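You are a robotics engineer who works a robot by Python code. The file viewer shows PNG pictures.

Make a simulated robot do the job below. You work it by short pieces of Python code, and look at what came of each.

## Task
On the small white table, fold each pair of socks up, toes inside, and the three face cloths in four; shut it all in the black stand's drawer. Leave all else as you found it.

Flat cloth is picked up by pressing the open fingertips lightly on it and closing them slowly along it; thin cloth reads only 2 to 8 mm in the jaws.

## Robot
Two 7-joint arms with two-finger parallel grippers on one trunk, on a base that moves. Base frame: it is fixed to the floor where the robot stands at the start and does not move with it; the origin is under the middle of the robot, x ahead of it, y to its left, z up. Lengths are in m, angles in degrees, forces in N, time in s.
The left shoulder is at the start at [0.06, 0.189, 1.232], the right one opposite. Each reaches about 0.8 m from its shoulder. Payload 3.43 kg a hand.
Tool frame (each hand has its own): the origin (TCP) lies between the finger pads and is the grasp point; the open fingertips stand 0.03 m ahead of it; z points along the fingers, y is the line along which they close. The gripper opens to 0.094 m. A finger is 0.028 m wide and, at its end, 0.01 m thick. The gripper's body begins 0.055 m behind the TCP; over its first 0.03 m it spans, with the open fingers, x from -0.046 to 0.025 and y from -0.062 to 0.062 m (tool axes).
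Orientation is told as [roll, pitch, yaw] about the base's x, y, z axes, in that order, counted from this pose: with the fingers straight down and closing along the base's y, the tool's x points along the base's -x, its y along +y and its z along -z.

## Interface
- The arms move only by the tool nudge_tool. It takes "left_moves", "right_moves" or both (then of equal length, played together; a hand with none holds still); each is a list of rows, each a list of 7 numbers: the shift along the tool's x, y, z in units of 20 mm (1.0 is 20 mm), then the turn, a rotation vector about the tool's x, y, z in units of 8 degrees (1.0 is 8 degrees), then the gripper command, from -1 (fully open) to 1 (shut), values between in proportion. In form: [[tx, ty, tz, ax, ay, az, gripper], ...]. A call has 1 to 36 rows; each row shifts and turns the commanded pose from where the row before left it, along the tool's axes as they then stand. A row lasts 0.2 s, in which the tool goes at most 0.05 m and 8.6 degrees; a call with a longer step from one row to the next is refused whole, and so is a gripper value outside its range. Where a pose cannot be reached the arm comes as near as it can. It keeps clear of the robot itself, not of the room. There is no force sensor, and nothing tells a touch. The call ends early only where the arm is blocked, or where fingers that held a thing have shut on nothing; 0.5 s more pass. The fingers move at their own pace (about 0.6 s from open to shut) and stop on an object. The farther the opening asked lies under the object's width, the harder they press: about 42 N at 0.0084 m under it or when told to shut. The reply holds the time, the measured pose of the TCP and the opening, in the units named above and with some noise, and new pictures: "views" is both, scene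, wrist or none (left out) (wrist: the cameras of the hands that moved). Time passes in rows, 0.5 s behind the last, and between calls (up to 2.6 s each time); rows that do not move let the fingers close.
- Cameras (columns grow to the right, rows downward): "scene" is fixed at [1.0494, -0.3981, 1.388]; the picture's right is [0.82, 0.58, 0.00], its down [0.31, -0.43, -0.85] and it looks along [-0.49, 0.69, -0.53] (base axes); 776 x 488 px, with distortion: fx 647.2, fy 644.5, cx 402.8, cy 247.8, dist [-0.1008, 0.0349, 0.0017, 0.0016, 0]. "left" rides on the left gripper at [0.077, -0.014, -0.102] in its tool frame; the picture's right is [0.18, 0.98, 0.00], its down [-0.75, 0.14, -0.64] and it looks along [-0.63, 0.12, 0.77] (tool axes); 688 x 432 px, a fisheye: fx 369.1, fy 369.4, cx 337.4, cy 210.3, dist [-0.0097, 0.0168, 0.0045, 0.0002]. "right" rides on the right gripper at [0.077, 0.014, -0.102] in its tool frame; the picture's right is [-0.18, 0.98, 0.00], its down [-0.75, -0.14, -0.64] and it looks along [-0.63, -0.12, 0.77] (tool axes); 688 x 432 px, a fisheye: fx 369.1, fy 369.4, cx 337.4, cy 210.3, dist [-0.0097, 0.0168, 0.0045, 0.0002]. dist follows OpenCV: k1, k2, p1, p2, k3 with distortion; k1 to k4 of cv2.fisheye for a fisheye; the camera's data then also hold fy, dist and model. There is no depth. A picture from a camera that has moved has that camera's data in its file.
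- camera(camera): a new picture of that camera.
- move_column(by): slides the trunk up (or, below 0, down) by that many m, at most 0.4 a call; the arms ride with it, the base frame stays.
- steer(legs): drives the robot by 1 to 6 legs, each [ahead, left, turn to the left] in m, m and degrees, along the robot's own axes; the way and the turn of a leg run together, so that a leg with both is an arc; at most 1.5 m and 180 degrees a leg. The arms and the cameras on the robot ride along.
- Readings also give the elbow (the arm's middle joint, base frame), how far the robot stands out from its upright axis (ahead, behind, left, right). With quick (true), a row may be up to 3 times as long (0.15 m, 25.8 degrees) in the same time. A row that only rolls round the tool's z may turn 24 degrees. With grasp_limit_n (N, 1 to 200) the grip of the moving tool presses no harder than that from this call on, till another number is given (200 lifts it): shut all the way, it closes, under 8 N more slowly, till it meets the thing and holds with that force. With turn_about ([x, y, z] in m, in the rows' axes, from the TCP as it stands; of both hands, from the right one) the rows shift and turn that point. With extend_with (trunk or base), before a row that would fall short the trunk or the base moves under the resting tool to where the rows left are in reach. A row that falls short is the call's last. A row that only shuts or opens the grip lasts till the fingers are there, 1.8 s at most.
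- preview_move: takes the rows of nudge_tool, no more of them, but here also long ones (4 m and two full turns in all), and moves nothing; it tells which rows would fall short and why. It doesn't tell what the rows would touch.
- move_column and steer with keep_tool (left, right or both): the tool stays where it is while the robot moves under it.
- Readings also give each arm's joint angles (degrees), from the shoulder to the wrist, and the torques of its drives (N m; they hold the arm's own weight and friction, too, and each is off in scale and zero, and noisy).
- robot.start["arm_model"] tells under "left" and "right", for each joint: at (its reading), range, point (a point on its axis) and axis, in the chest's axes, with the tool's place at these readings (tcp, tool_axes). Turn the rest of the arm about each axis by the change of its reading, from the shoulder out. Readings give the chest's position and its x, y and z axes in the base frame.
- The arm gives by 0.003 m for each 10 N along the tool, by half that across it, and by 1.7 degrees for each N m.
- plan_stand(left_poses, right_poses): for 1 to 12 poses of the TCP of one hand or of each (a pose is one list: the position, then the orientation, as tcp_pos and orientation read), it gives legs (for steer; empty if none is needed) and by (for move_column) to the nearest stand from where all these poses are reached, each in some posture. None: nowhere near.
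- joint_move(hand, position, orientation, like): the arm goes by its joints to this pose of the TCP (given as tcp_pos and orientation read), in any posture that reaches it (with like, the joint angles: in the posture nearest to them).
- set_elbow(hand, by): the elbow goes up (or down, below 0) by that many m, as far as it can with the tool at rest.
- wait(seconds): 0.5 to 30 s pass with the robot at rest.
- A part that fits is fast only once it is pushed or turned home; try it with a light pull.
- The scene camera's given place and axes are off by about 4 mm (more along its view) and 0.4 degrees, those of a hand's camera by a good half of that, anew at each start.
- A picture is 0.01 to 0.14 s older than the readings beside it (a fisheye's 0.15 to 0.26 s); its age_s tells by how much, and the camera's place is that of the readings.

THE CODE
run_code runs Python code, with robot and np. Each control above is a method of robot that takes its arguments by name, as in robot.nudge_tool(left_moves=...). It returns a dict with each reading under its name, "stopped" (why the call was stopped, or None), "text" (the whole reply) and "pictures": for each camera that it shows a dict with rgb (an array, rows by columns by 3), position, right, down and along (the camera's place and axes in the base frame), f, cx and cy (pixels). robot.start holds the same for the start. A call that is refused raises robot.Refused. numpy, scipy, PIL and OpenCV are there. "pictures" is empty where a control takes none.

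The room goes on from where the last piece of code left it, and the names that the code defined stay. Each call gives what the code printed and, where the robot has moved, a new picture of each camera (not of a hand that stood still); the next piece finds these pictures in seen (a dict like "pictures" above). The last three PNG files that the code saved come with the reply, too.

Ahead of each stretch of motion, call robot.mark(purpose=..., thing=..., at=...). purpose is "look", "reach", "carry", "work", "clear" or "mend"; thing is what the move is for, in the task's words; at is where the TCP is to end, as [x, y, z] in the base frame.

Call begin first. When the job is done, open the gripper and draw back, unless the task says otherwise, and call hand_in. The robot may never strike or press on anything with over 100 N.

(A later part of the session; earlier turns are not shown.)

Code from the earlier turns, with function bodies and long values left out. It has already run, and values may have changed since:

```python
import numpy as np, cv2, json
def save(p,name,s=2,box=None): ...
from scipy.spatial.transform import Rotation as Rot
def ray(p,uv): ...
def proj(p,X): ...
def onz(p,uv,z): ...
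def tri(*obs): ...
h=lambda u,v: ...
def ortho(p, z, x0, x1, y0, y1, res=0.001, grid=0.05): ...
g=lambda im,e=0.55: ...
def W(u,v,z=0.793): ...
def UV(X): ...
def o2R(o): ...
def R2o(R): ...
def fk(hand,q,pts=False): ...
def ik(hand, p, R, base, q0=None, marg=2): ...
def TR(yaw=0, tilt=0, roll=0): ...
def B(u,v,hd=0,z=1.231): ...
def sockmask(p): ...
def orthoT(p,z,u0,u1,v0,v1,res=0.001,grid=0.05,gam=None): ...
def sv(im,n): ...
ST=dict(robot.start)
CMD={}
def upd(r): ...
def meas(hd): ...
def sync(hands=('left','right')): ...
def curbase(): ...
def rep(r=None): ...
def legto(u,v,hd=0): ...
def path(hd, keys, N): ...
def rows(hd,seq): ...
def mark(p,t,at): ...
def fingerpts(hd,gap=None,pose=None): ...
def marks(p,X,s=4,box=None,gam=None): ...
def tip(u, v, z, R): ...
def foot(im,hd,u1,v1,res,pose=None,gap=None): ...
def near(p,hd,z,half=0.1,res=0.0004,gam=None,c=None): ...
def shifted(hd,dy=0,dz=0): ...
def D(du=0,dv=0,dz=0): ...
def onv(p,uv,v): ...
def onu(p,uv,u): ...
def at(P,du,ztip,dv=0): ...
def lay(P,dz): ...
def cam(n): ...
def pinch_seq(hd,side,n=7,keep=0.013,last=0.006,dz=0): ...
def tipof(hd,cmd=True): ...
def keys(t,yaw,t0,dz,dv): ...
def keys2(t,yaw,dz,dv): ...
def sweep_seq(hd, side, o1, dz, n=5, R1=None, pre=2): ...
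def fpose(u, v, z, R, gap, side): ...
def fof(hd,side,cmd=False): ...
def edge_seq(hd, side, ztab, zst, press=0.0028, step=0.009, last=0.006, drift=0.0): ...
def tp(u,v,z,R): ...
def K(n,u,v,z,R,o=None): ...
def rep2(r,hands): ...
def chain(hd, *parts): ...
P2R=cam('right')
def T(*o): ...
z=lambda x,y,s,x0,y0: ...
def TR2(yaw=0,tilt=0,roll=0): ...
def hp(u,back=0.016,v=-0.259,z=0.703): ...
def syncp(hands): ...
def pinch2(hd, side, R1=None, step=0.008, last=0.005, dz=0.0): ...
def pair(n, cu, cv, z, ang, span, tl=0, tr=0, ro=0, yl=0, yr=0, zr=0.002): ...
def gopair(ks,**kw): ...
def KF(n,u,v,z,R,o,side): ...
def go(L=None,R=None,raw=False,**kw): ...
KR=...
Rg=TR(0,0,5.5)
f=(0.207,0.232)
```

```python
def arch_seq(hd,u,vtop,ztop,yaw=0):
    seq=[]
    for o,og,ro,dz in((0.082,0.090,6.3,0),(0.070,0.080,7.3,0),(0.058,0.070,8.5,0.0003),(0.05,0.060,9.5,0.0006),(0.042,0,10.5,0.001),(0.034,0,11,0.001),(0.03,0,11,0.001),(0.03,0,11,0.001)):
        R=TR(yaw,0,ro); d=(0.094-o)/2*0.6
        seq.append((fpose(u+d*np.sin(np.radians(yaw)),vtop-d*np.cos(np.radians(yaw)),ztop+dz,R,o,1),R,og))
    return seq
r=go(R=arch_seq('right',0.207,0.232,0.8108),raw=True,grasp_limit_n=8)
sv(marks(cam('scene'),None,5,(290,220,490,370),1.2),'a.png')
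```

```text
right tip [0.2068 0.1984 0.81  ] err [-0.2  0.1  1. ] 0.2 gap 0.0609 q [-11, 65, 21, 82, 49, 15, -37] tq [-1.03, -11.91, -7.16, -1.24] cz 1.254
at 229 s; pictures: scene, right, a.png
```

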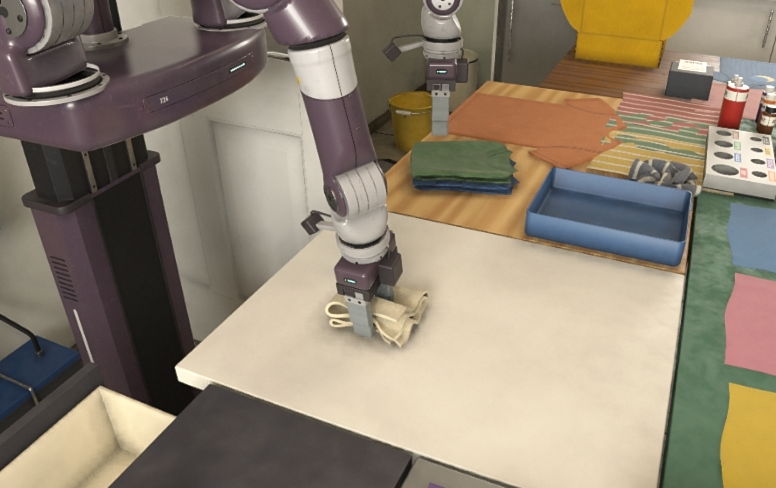

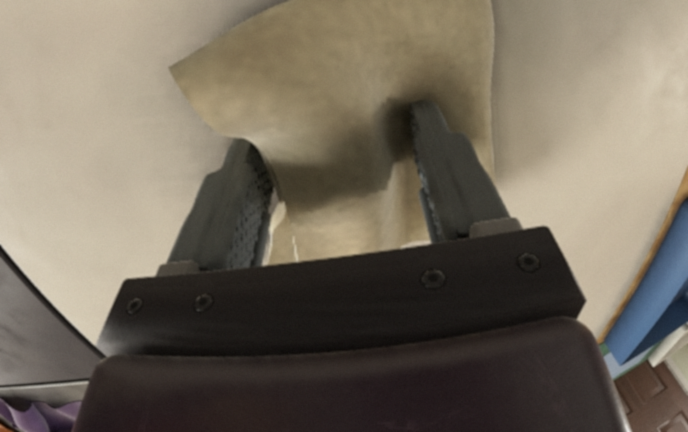

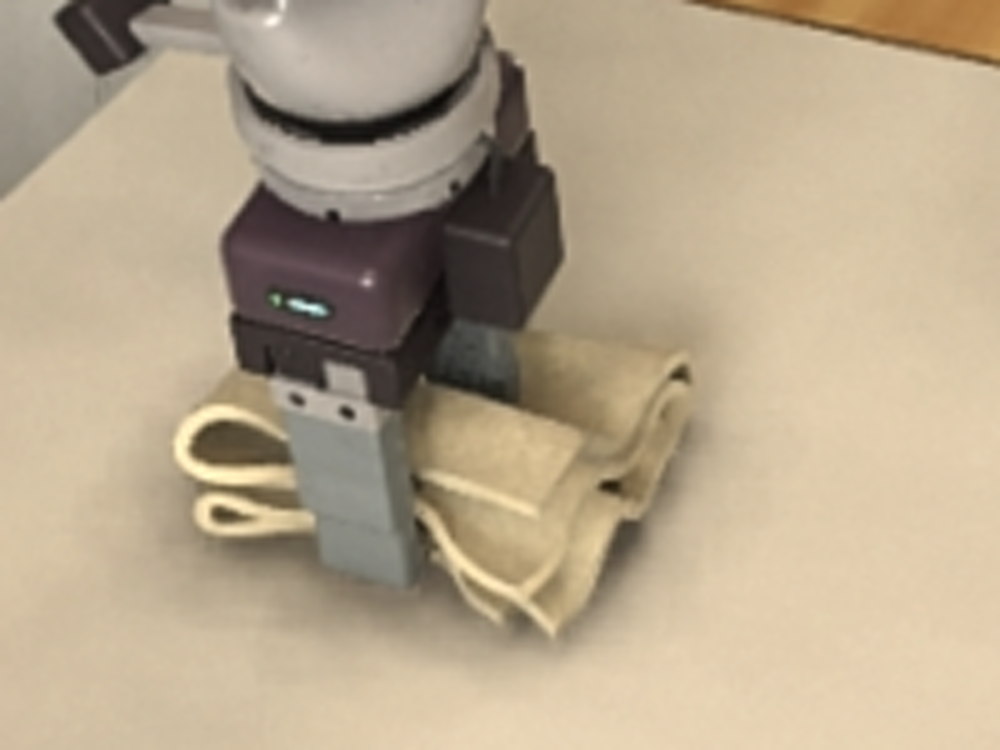

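```python
p0,Rc=CMD['right']
r=go(R=[(p0,Rc,0.0)]*2,raw=True,grasp_limit_n=14)
sv(marks(cam('scene'),None,5,(290,220,490,370),1.2),'a.png')
```

```text
right tip [0.2079 0.1992 0.8117] err [1.  0.9 2.7] 0.5 gap 0.0279 q [-11, 65, 21, 82, 48, 15, -36] tq [-0.37, -10.46, -6.84, -1.56] cz 1.2539
at 232 s; pictures: scene, right, a.png
```

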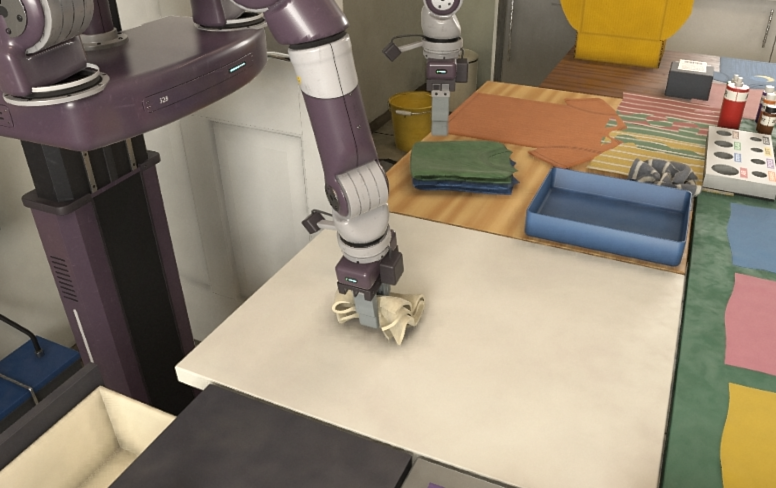

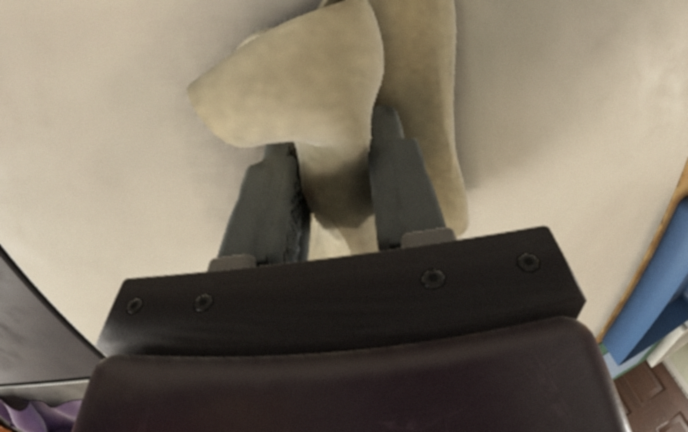

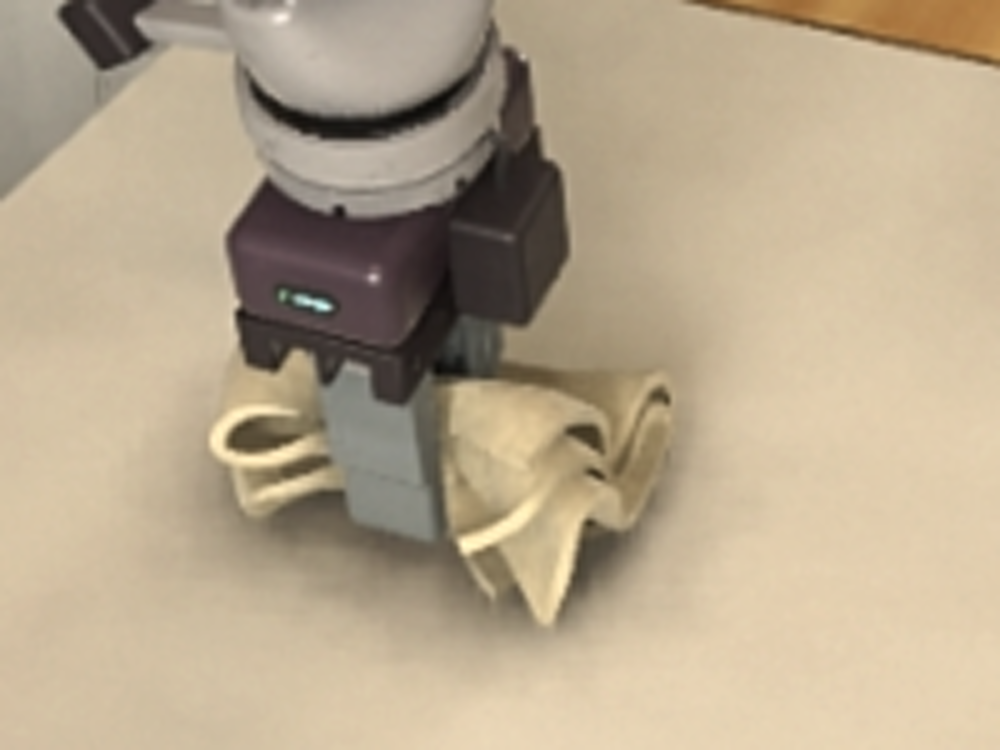

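```python
p0,Rc=CMD['right']
mark('carry','folded beige face cloth into the drawer',W(-0.012,-0.13,0.67))
KR=[(2,p0+D(0,0,0.012),Rc,0),K(6,0.185,0.15,0.875,TR(0,0,9),0),K(12,0.06,-0.06,0.885,TR(0,0,3),0),K(16,-0.022,-0.135,0.845,TR(0,0,0),0),K(21,-0.028,-0.137,0.735,TR(0,0,3),0),K(25,-0.012,-0.135,0.67,TR(0,0,7),0)]
go(R=KR,dry=True)
r=go(R=KR[:2])
sv(marks(cam('scene'),None,5,(240,190,440,370),1.2),'a.png')
```

```text
right_moves 30 max step 0.0415 1.0
every row is in reach
right tip [0.185  0.1504 0.8751] err [0.  0.5 0.1] 0.2 gap 0.0248 q [-6, 50, 23, 96, 43, 13, -36] tq [-0.99, -12.28, -8.37, -1.79] cz 1.2539
at 234 s; pictures: scene, right, a.png
```

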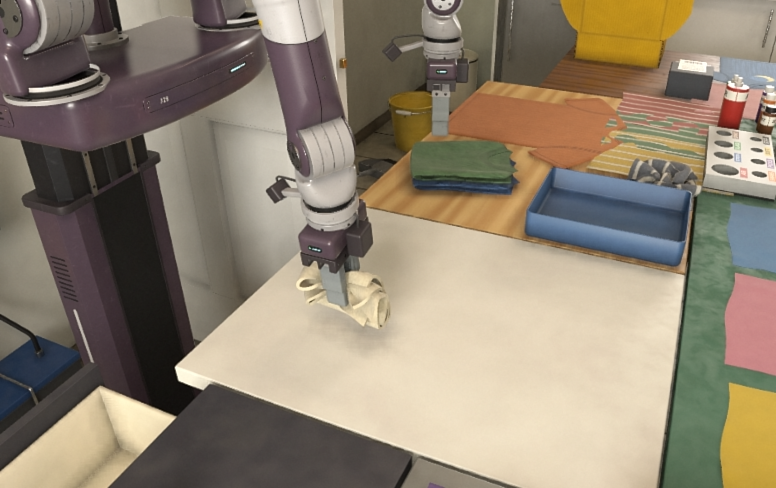

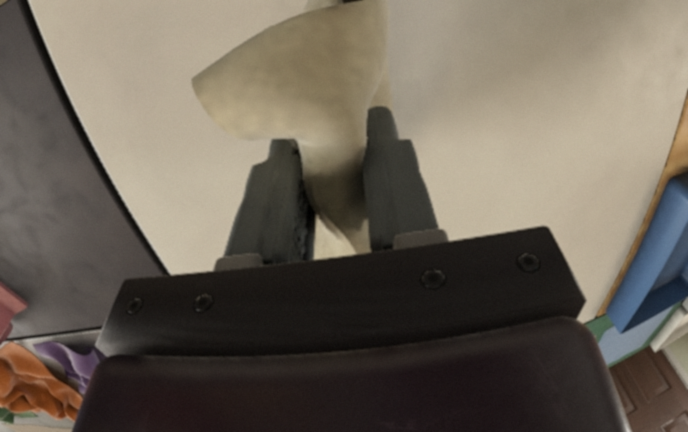

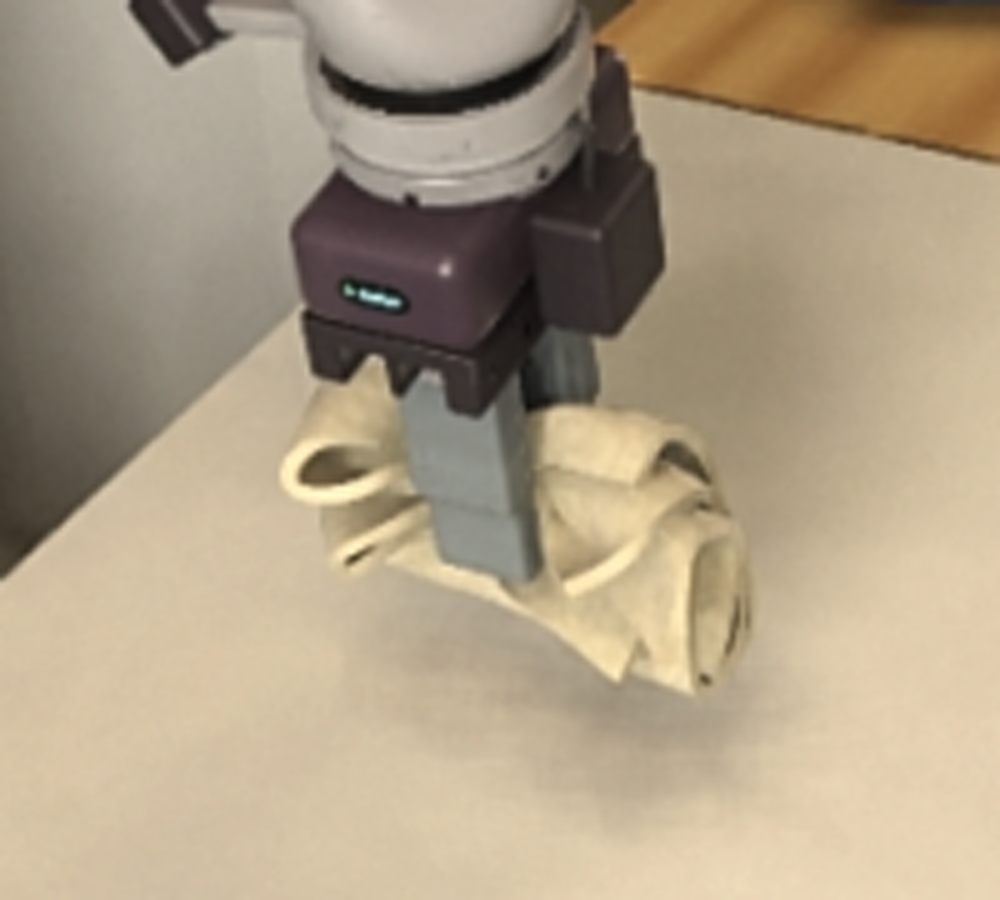

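```python
KR=[K(6,0.07,-0.03,0.89,TR(0,0,4),0),K(10,-0.02,-0.108,0.86,TR(0,0,4),0),K(15,-0.028,-0.108,0.745,TR(0,0,9),0),K(19,-0.014,-0.104,0.68,TR(0,0,13),0)]
r=go(R=KR)
sv(marks(cam('scene'),None,5,(0,330,220,488),0.9),'a.png')
```

```text
right tip [-0.015  -0.1044  0.6799] err [-0.9 -0.3  0.1] 0.4 gap 0.0248 q [54, 70, 59, 51, 35, 13, -89] tq [-0.57, -11.22, -4.74, -1.01] cz 1.2531
at 239 s; pictures: scene, right, a.png
```

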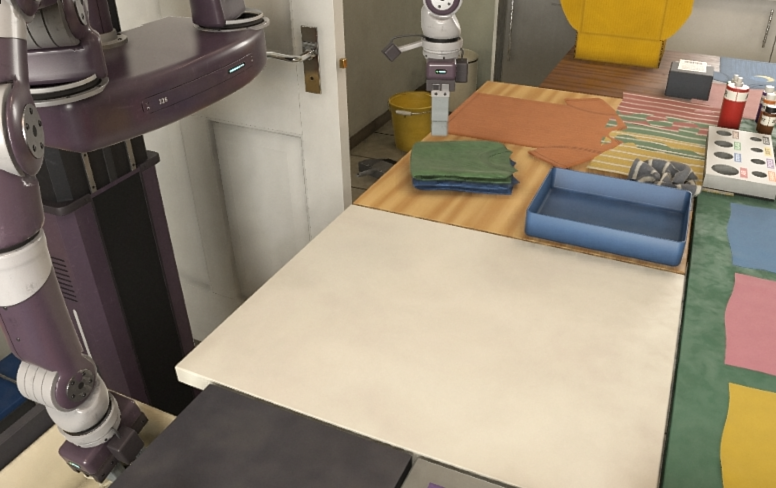

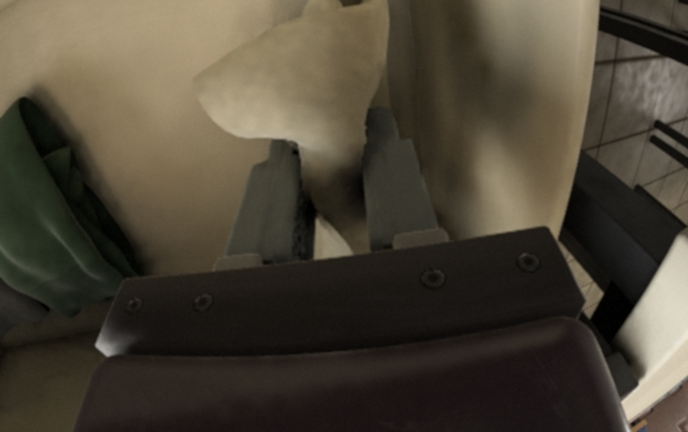

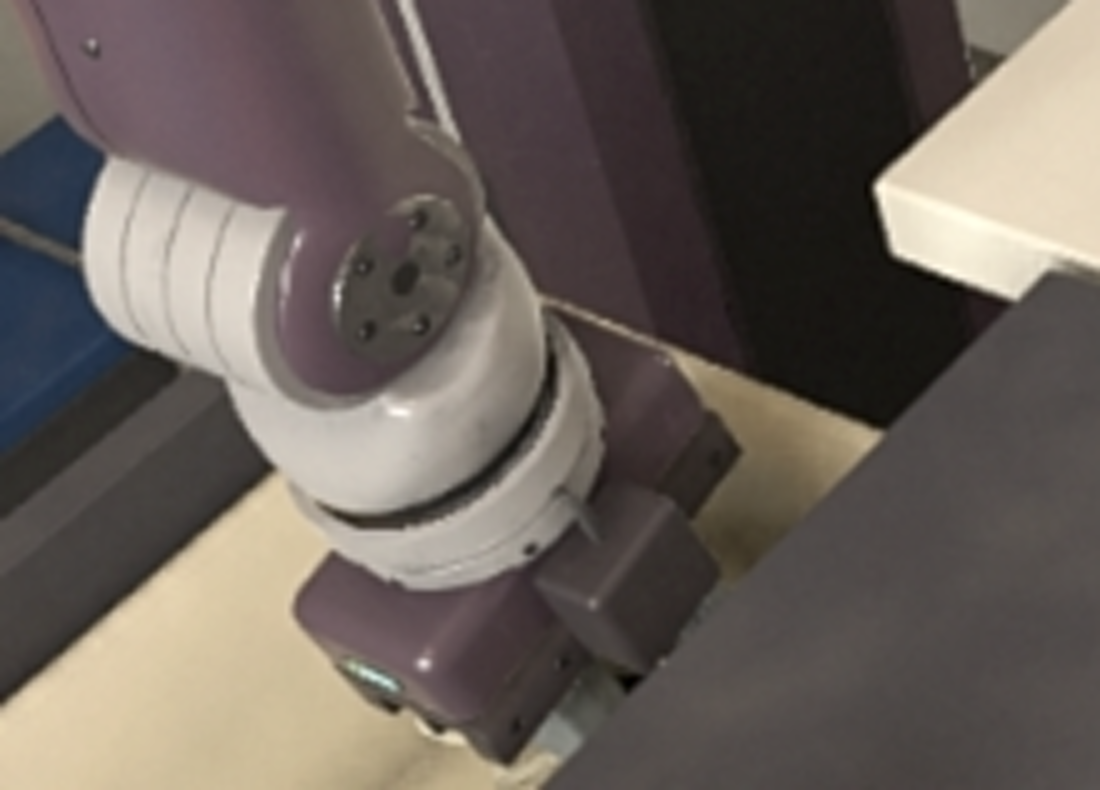

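```python
syncp(['right'])
r=go(R=[K(3,-0.012,-0.112,0.659,TR(0,0,13),0),K(6,-0.012,-0.133,0.644,TR(0,0,12),0),K(8,-0.012,-0.143,0.635,TR(0,0,11),0)])
f=fof('right',1); print(f,fof('right',-1))
sv(marks(cam('right'),None,2,None,0.8),'a.png')
```

```text
right tip [-0.0117 -0.1428  0.6366] err [0.3 0.1 1.6] 0.3 gap 0.025 q [58, 86, 44, 45, 23, 16, -80] tq [-0.26, -10.53, -5.97, -2.52] cz 1.2531
[-0.0117 -0.1305  0.639 ] [-0.0117 -0.155   0.6341]
at 241 s; pictures: scene, right, a.png
```

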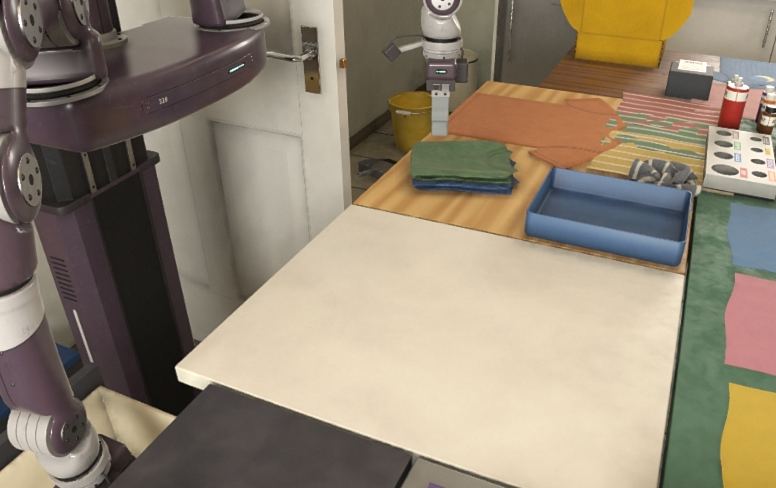

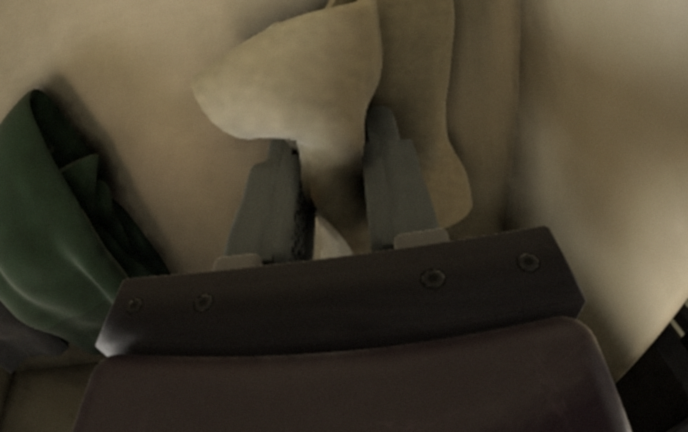

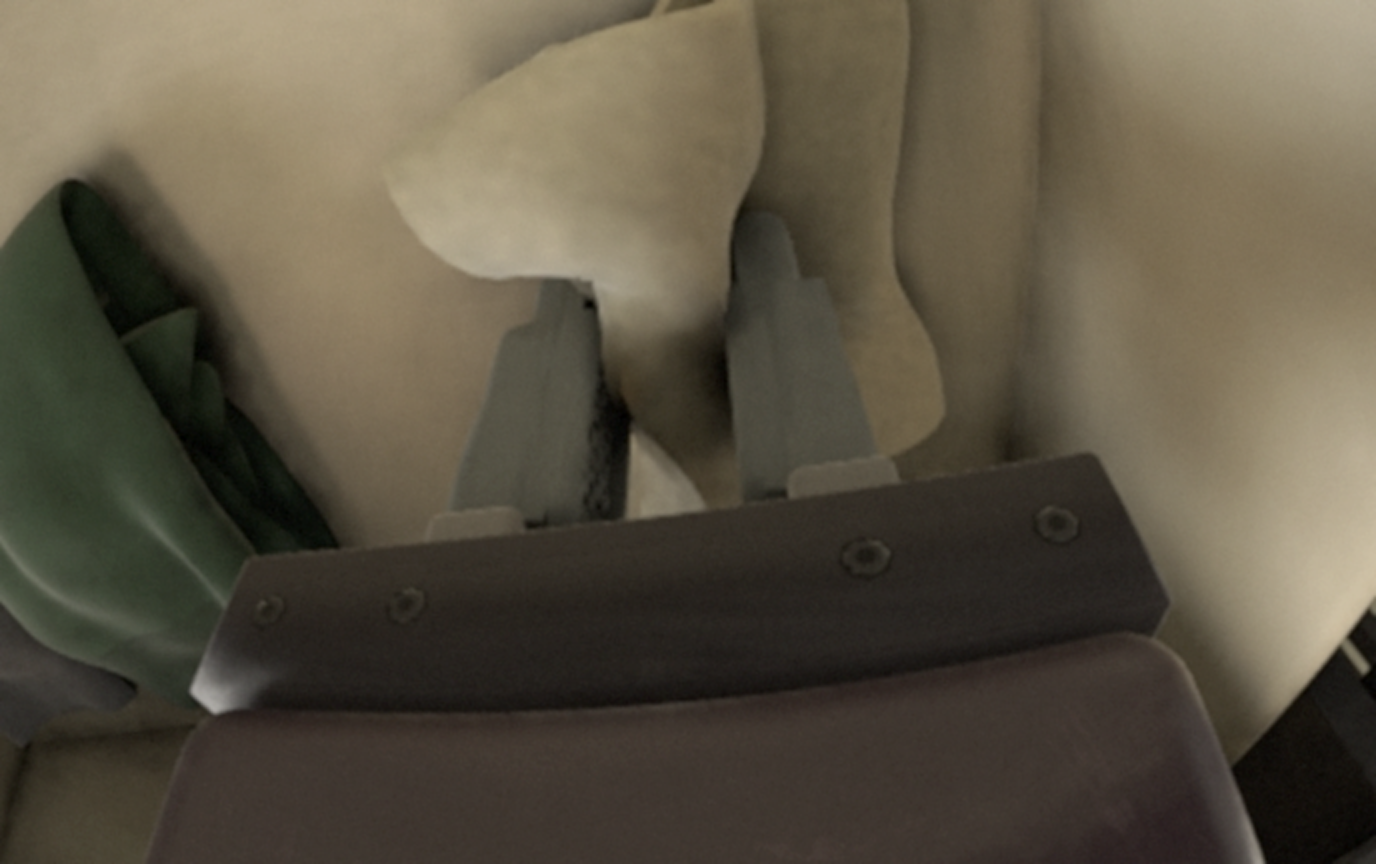

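```python
def spread_seq(u,v0,v1,z,o0=0.025,ro0=11):
    seq=[]; n=7
    for i in range(1,n+2):
        a=min(i,n)/n; o=o0+(0.094-o0)*a; R=TR(0,0,ro0+(4.5-ro0)*min(1,a*1.3))
        seq.append((fpose(u,v0+(v1-v0)*a,z,R,o,1),R,o0+(0.094-o0)*(i-0.5)/(n+0.5)))
    return seq
mark('clear','folded beige face cloth',W(-0.03,-0.15,0.82))
r=go(R=spread_seq(-0.012,-0.1305,-0.108,0.6373),raw=True,grasp_limit_n=200)
r=go(R=[K(3,-0.014,-0.156,0.675,TR(0,0,4),0.094),K(8,-0.04,-0.165,0.80,TR(0,0,0),0.094)])
PE=cam('right')
sv(marks(PE,None,3,(100,0,550,260),0.7),'a.png')
sv(marks(cam('scene'),None,5,(0,370,220,488),0.9),'b.png')
```

```text
right tip [-0.0114 -0.1548  0.634 ] err [0.6 0.  0.4] 0.1 gap 0.0941 q [56, 84, 47, 46, 23, 7, -78] tq [-0.32, -11.48, -4.97, -1.59] cz 1.2532
right tip [-0.0392 -0.1645  0.8006] err [0.8 0.4 0.6] 0.3 gap 0.0941 q [60, 38, 66, 76, 22, 0, -82] tq [-0.77, -9.07, -6.62, -0.73] cz 1.2532
at 245 s; pictures: scene, right, a.png, b.png
```

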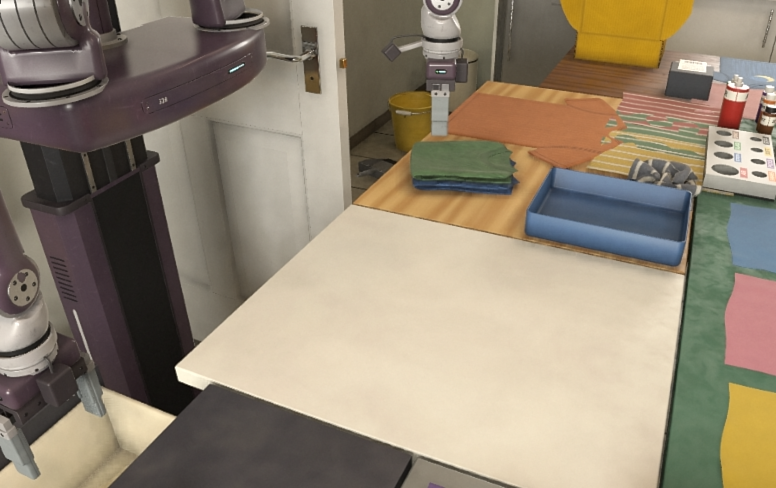

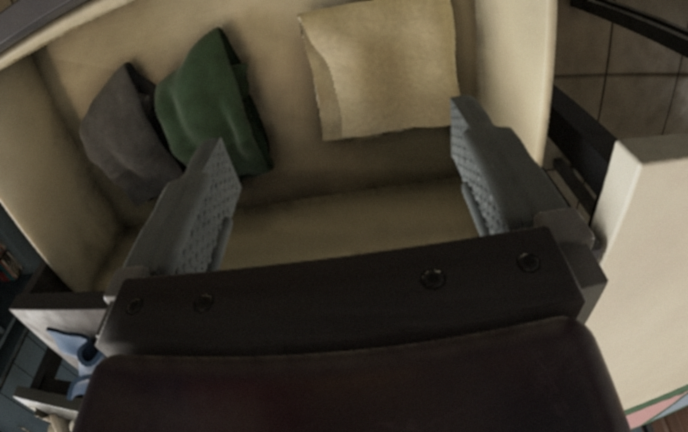

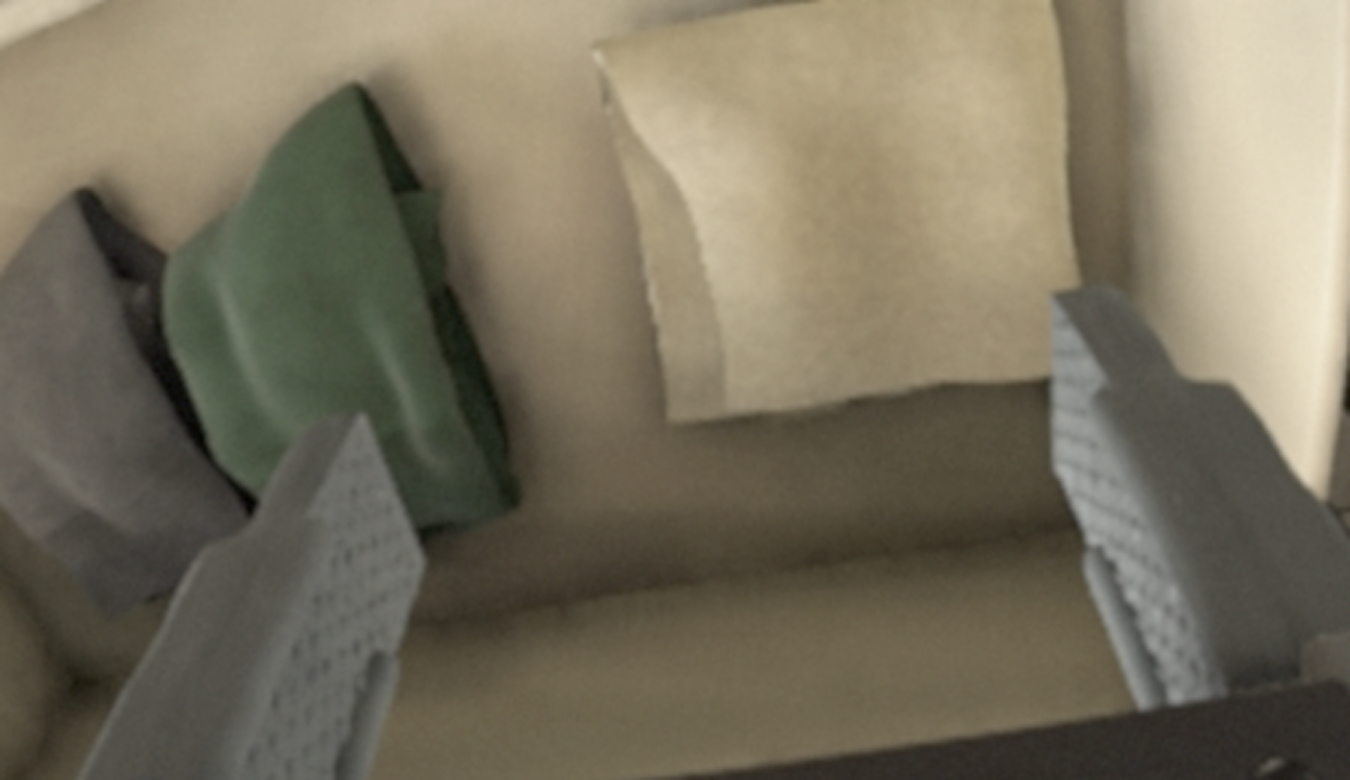

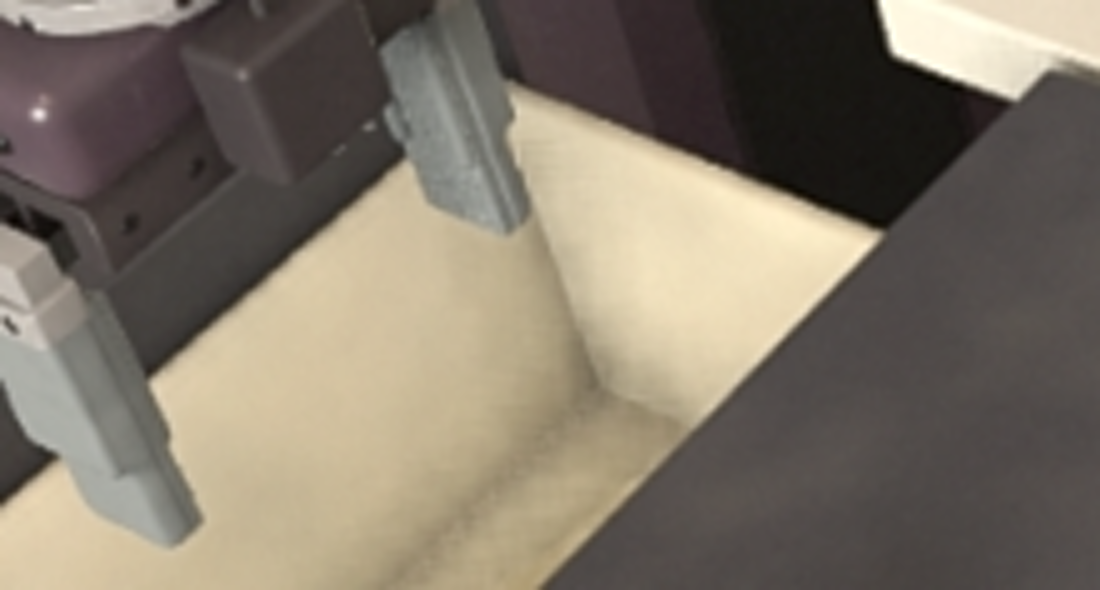

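```python
mark('reach','pink face cloth',W(0.13,-0.21,0.88))
r=go(R=[K(4,-0.02,-0.19,0.89,TR(0),0.07),K(9,0.085,-0.235,0.945,TR(0),0.06)])
PP=cam('right')
save(g(PP['rgb'],0.7)[::-1,::-1],'a.png',2)
sv(orthoT(PP,0.805,0.04,0.38,-0.54,-0.12,res=0.0004,grid=0.02,gam=0.8),'b.png')
```

```text
right tip [ 0.0859 -0.2344  0.9456] err [1.  0.7 0.6] 0.3 gap 0.059 q [50, 55, -3, 106, 0, 22, -49] tq [-0.58, -13.17, -8.24, -3.32] cz 1.2567
at 248 s; pictures: scene, right, a.png, b.png
```

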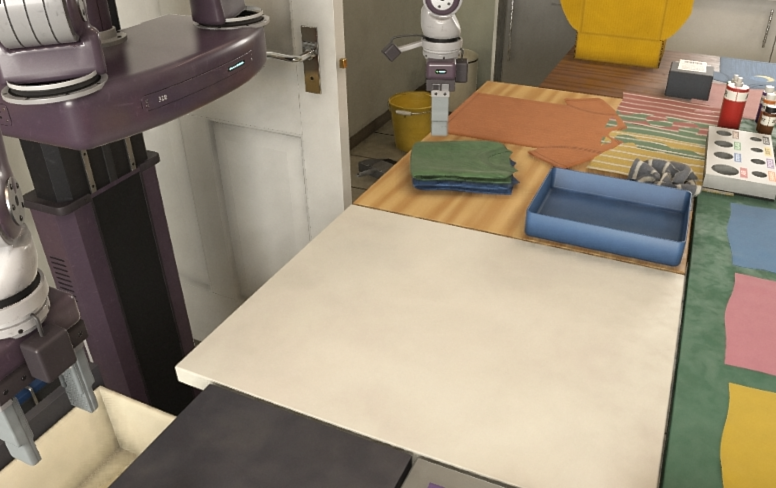

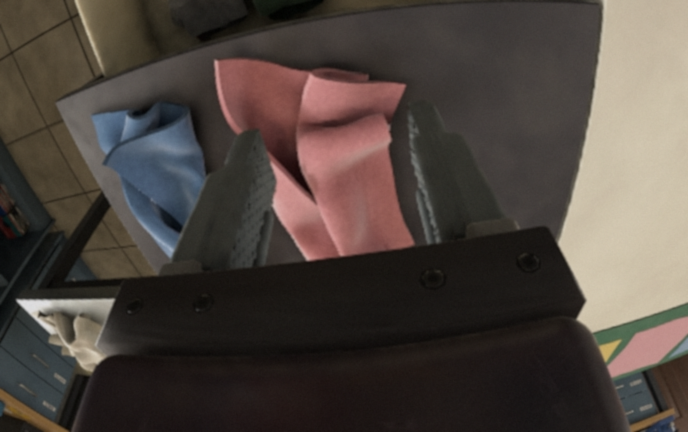

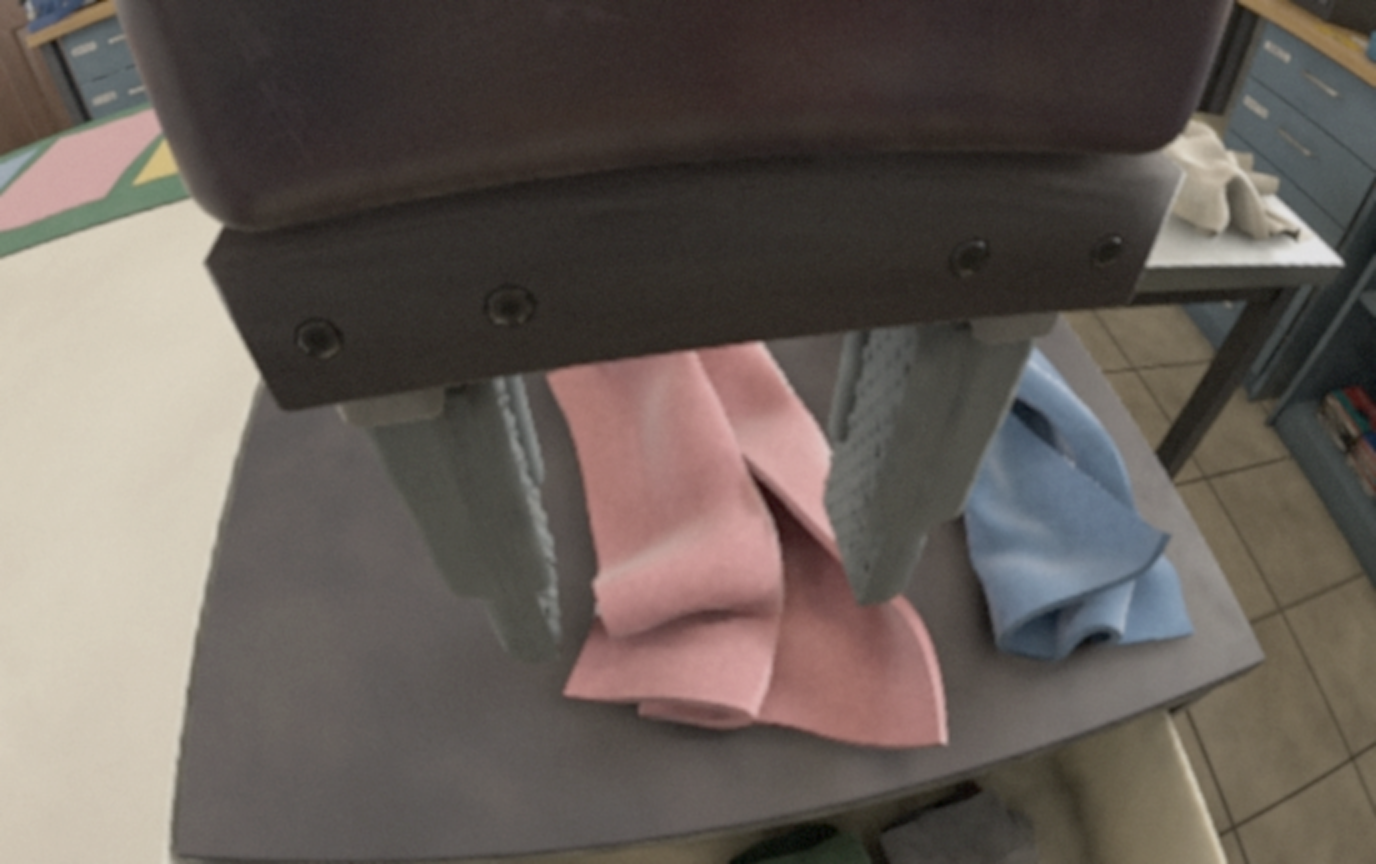

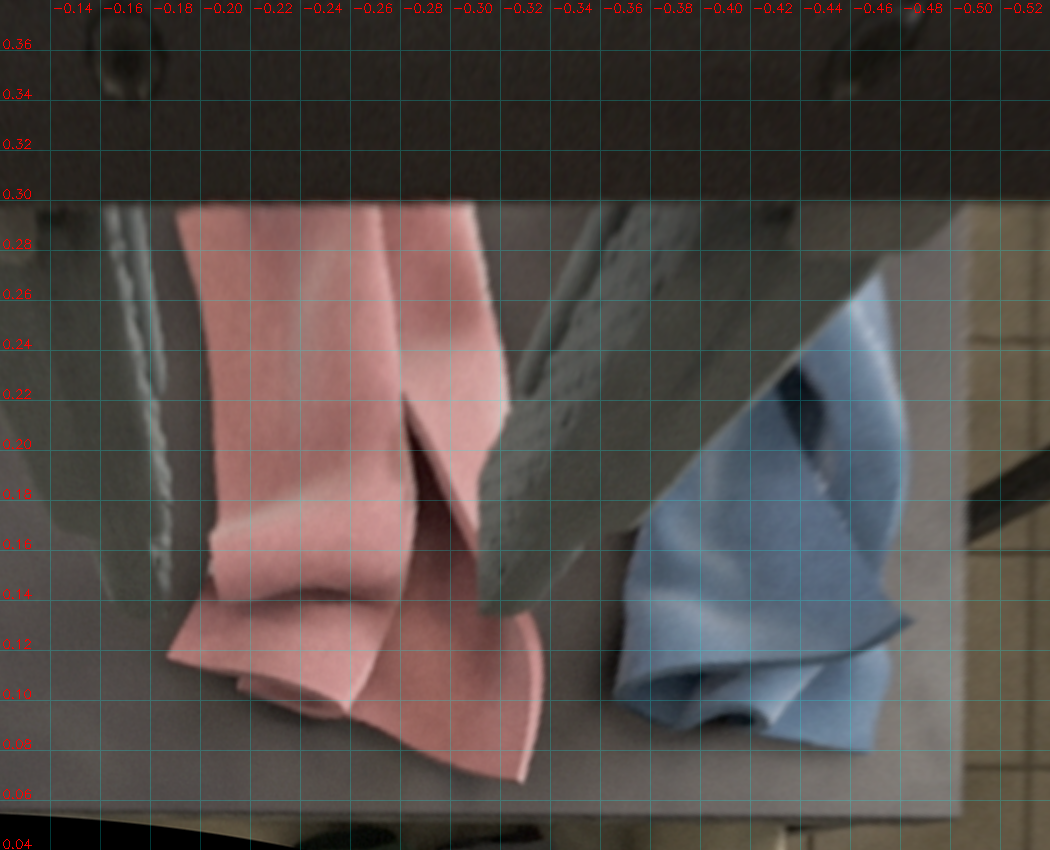

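```python
print('E',T((P2R,(362,82)),(PP,(405.5,84))),'F',T((P2R,(408,185)),(PP,(414,244))),'G',T((P2R,(224,105)),(PP,(215,60))))
mark('reach','pink face cloth',W(0.28,-0.18,0.87))
r=robot.steer(legs=[legto(-0.243,-0.118)],keep_tool='right'); upd(r); sync(); rep(r)
RA,RB=TR(-12,8,0),TR(0,0,0)
KL=[K(9,0.265,-0.10,0.91,TR(4),0.056),K(13,0.283,-0.175,0.865,RB,0.056)]
KR=[K(4,0.09,-0.23,0.94,TR(-2,2),0.056),K(13,0.118,-0.178,0.862,RA,0.056)]
r=go(L=KL,R=KR)
PL1,PR1=cam('left'),cam('right')
sv(np.hstack([near(PL1,'left',0.804,0.09,0.0003,0.8,c=(0.28,-0.22)),near(PR1,'right',0.807,0.09,0.0003,0.8,c=(0.13,-0.22))]),'a.png')
```

```text
E (array([ 0.1193, -0.1856,  0.8025]), [0.0014, 0.0014]) F (array([ 0.3026, -0.1899,  0.7963]), [0.0006, 0.0006]) G (array([ 0.0629, -0.3173,  0.8306]), [0.0011, 0.0011])
left uvz [0.1632 0.1871 0.9901] err mm [0. 0. 0.] rot err 0.0 gap 0.0546 q [18.4, 38.7, 16.1, 108.1, -0.3, 17.3, 1.6] tq [-0.92, -12.78, -3.74, -3.17, 0.08, 0.0, -0.17]
right uvz [ 0.0864 -0.2324  0.9752] err mm [0. 0. 0.] rot err 0.0 gap 0.059 q [-15.3, 39.2, 12.2, 129.7, -1.6, -1.1, 17.0] tq [-0.49, -9.94, -6.34, -1.12, -0.05, -0.05, -0.06]
t 255.8 base [-0.2444 -0.1168] 0.2 chest z 1.2568 out [0.46, 0.25, 0.36, 0.27]
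Traceback (most recent call last):
  File "code95", line 8, in <module>
    r=go(L=KL,R=KR)
  File "code83", line 13, in go
    return _go2(L=L,R=R,raw=raw,**kw)
  File "code27", line 15, in go
    if 'every row is in reach' not in t and not force: raise RuntimeError('NOT MOVED: '+t[:700])
                                                       ^^^^^^^^^^^^^^^^^^^^^^^^^^^^^^^^^^^^^^^^^
RuntimeError: NOT MOVED: left hand would fall short: row 13 (row 13: the arm would meet the other arm; short by 0.012 m and 0.0 degrees; another posture of the arm reaches the last pose; with extend_with the robot looks for a place from which the rows are in reach)
at 256 s; pictures: scene, left
```

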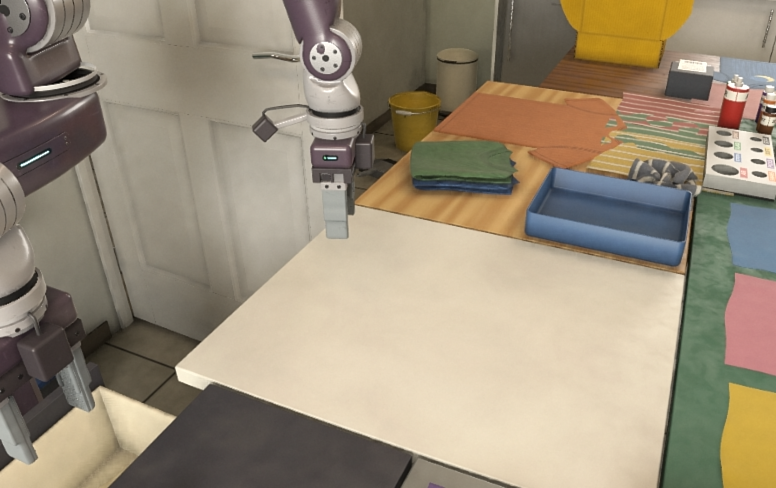

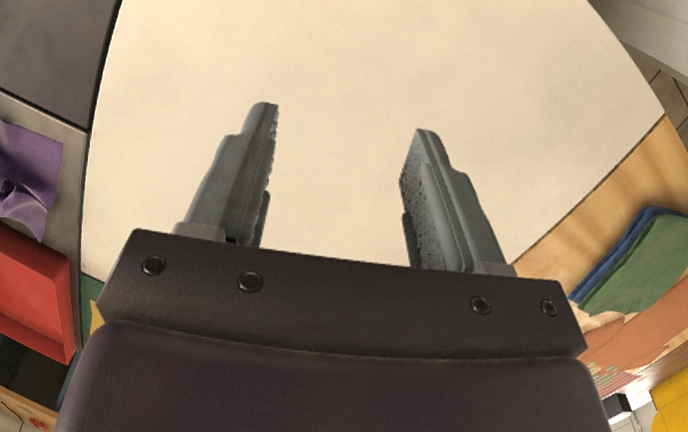

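```python
for tr_,yl_ in ((14,0),(18,0),(14,-10),(22,0)):
    RA,RB=TR(-12,tr_,0),TR(yl_,0,0)
    KL=[K(9,0.27,-0.10,0.91,TR(4),0.056),K(13,0.286,-0.175,0.865,RB,0.056),K(16,0.286,-0.175,0.80,RB,0.056),K(19,0.292,-0.13,0.80,RB,0.056)]
    KR=[K(4,0.09,-0.23,0.94,TR(-2,4),0.056),K(13,0.120,-0.176,0.862,RA,0.056),K(16,0.122,-0.174,0.805,RA,0.056),K(19,0.098,-0.13,0.805,RA,0.056)]
    print(tr_,yl_); go(L=KL,R=KR,dry=True)
```

```text
14 0
left_moves 19 max step 0.0434 2.2
right_moves 19 max step 0.0246 2.1
left hand would fall short: row 12 (row 12: the arm would meet the other arm; short by 0.013 m and 1.0 degrees; another posture of the arm reaches the last pose; with extend_with the robot looks for a place from which the rows are in reach)
18 0
left_moves 19 max step 0.0434 2.2
right_moves 19 max step 0.0246 2.6
every row is in reach
14 -10
left_moves 19 max step 0.0434 4.7
right_moves 19 max step 0.0246 2.1
left hand would fall short: row 12 (row 12: the arm would meet the other arm; short by 0.013 m and 2.0 degrees; another posture of the arm reaches the last pose; with extend_with the robot looks for a place from which the rows are in reach)
22 0
left_moves 19 max step 0.0434 2.2
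right_moves 19 max step 0.0246 3.1
left hand would fall short: row 11 (row 11: the arm would meet the other arm; short by 0.018 m and 1.0 degrees; another posture of the arm reaches the last pose; with extend_with the robot looks for a place from which the rows are in reach)
at 256 s; pictures: scene
```

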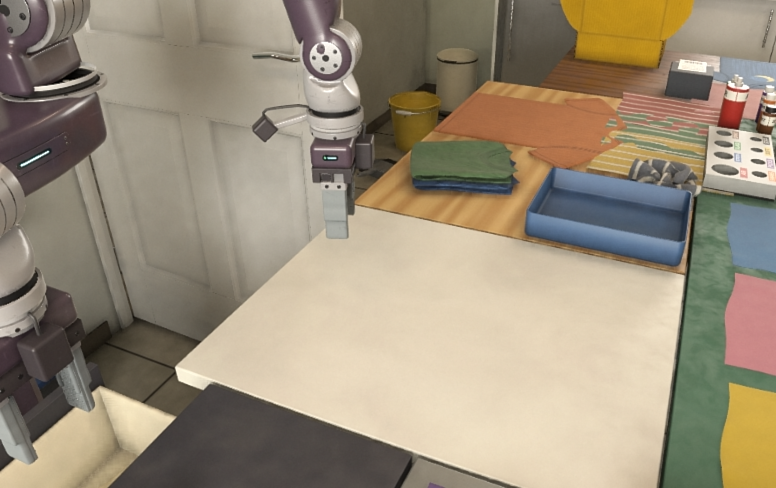

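```python
RA,RB=TR(-12,18,0),TR(0,0,0)
KL=[K(9,0.27,-0.10,0.91,TR(4),0.056),K(14,0.286,-0.170,0.85,RB,0.056)]
KR=[K(4,0.09,-0.23,0.94,TR(-2,4),0.056),K(13,0.122,-0.176,0.852,RA,0.056)]
r=go(L=KL,R=KR)
PL1,PR1=cam('left'),cam('right')
sv(np.hstack([near(PL1,'left',0.804,0.09,0.0003,0.8,c=(0.28,-0.22)),near(PR1,'right',0.807,0.09,0.0003,0.8,c=(0.13,-0.22))]),'a.png')
```

```text
STOPPED stopped in row 13 (right hand): the arm was blocked; the commanded pose is now the measured one
left tip [ 0.2814 -0.1394  0.8835] err [-4.5 30.4 33.6] 1.9 gap 0.0546 q [-25, 57, 39, 37, 0, 47, 27] tq [-0.83, -16.81, -5.8, -5.66] cz 1.246
right tip [ 0.1203 -0.183   0.8559] err [-1.  -7.1  7.5] 1.5 gap 0.0561 q [-30, 64, 0, 130, 24, -28, 19] tq [-0.55, -11.5, -6.23, 0.08] cz 1.246
time_s: 260.3
left_tcp_pos: [0.7271, -0.1259, 0.9136]
left_orientation: [0.4, 0.3, 13.6]
left_finger_gap: 0.0546
left_joint angles: [-24.7, 57.1, 39.4, 36.7, -0.4, 47.1, 26.9]
left_joint torques: [-0.83, -16.81, -5.8, -5.66, 0.06, -0.08, -0.17]
left_elbow: [0.511, -0.0782, 1.2801]
right_tcp_pos: [0.5695, -0.2013, 0.888]
right_orientation: [-0.1, -16.6, 0.4]
right_finger_gap: 0.0561
right_joint angles: [-30.4, 63.5, 0.2, 129.7, 24.1, -28.1, 19.0]
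right_joint torques: [-0.55, -11.5, -6.23, 0.08, -
Traceback (most recent call last):
  File "code97", line 5, in <module>
    r=go(L=KL,R=KR)
  File "code83", line 13, in go
    return _go2(L=L,R=R,raw=raw,**kw)
  File "code27", line 23, in go
    print(r['text'][:500]); sync(SQ.keys()); raise RuntimeError('ended short')
                                             ^^^^^^^^^^^^^^^^^^^^^^^^^^^^^^^^^
RuntimeError: ended short
at 260 s; pictures: scene, right, left
```

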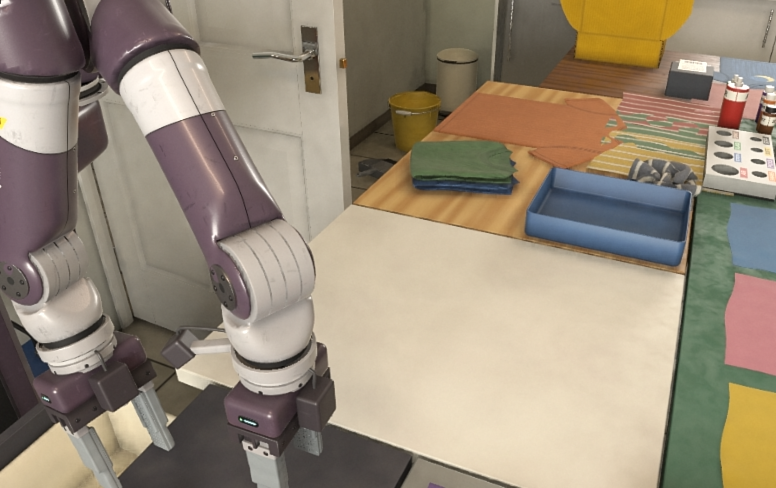

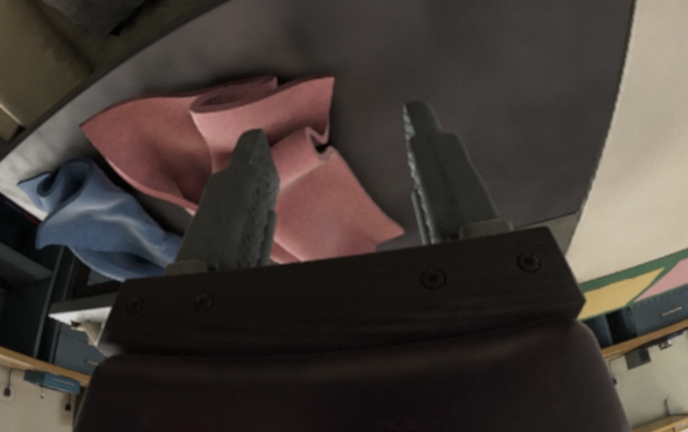

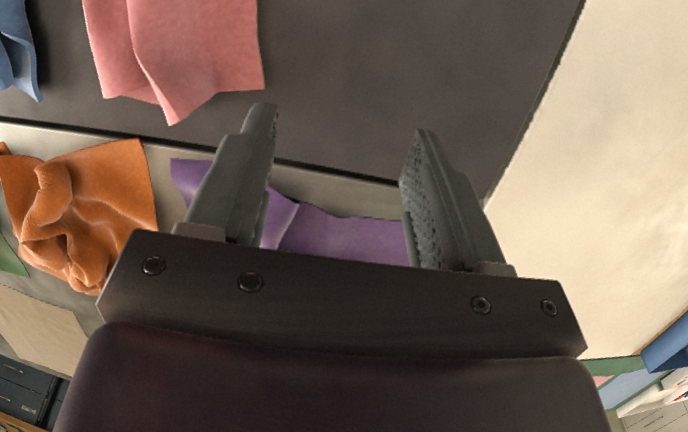

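```python
def links(hd,q,base=None):
    b=curbase() if base is None else base
    P=fk(hd,q,True); Rb=Rot.from_euler('z',b[2],degrees=True).as_matrix()
    return P@Rb.T+np.array([b[0],b[1],b[3]])
def dense(P): return np.vstack([np.linspace(P[i],P[i+1],15) for i in range(1,len(P)-1)])
def armdist(ql,qr,base=None):
    A,B_=dense(links('left',ql,base)),dense(links('right',qr,base))
    d=np.linalg.norm(A[:,None]-B_[None],axis=2); i,j=np.unravel_index(d.argmin(),d.shape)
    return round(float(d.min()),3),UV(A[i]).round(3),UV(B_[j]).round(3)
print('now',armdist(ST['left_joint angles'],ST['right_joint angles']))
print(UV(links('left',ST['left_joint angles'])).round(3)); print(UV(links('right',ST['right_joint angles'])).round(3))
print('beige',armdist([-24,95,-12,55,2,41,21],[-34,37,66,73,55,-5,-29],B(-0.2389,0.0222,0.1,1.249)))
PL1,PR1=cam('left'),cam('right')
sv(np.hstack([near(PL1,'left',0.804,0.09,0.0003,0.8,c=(0.28,-0.22)),near(PR1,'right',0.807,0.09,0.0003,0.8,c=(0.13,-0.22))]),'a.png')
```

```text
now (0.086, array([ 0.125, -0.069,  1.261]), array([ 0.09 , -0.148,  1.265]))
[[-0.181  0.07   1.147]
 [-0.181  0.07   1.247]
 [-0.06   0.015  1.333]
 [ 0.08  -0.049  1.281]
 [ 0.159 -0.085  1.247]
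 [ 0.282 -0.14   1.121]
 [ 0.281 -0.14   1.051]
 [ 0.281 -0.138  0.916]]
[[-0.18  -0.307  1.146]
 [-0.18  -0.307  1.246]
 [-0.058 -0.235  1.317]
 [ 0.078 -0.155  1.357]
 [ 0.09  -0.148  1.265]
 [ 0.054 -0.169  1.086]
 [ 0.074 -0.173  1.019]
 [ 0.112 -0.181  0.889]]
beige (0.105, array([0.101, 0.085, 1.222]), array([ 0.055, -0.009,  1.21 ]))
at 260 s; pictures: a.png
```

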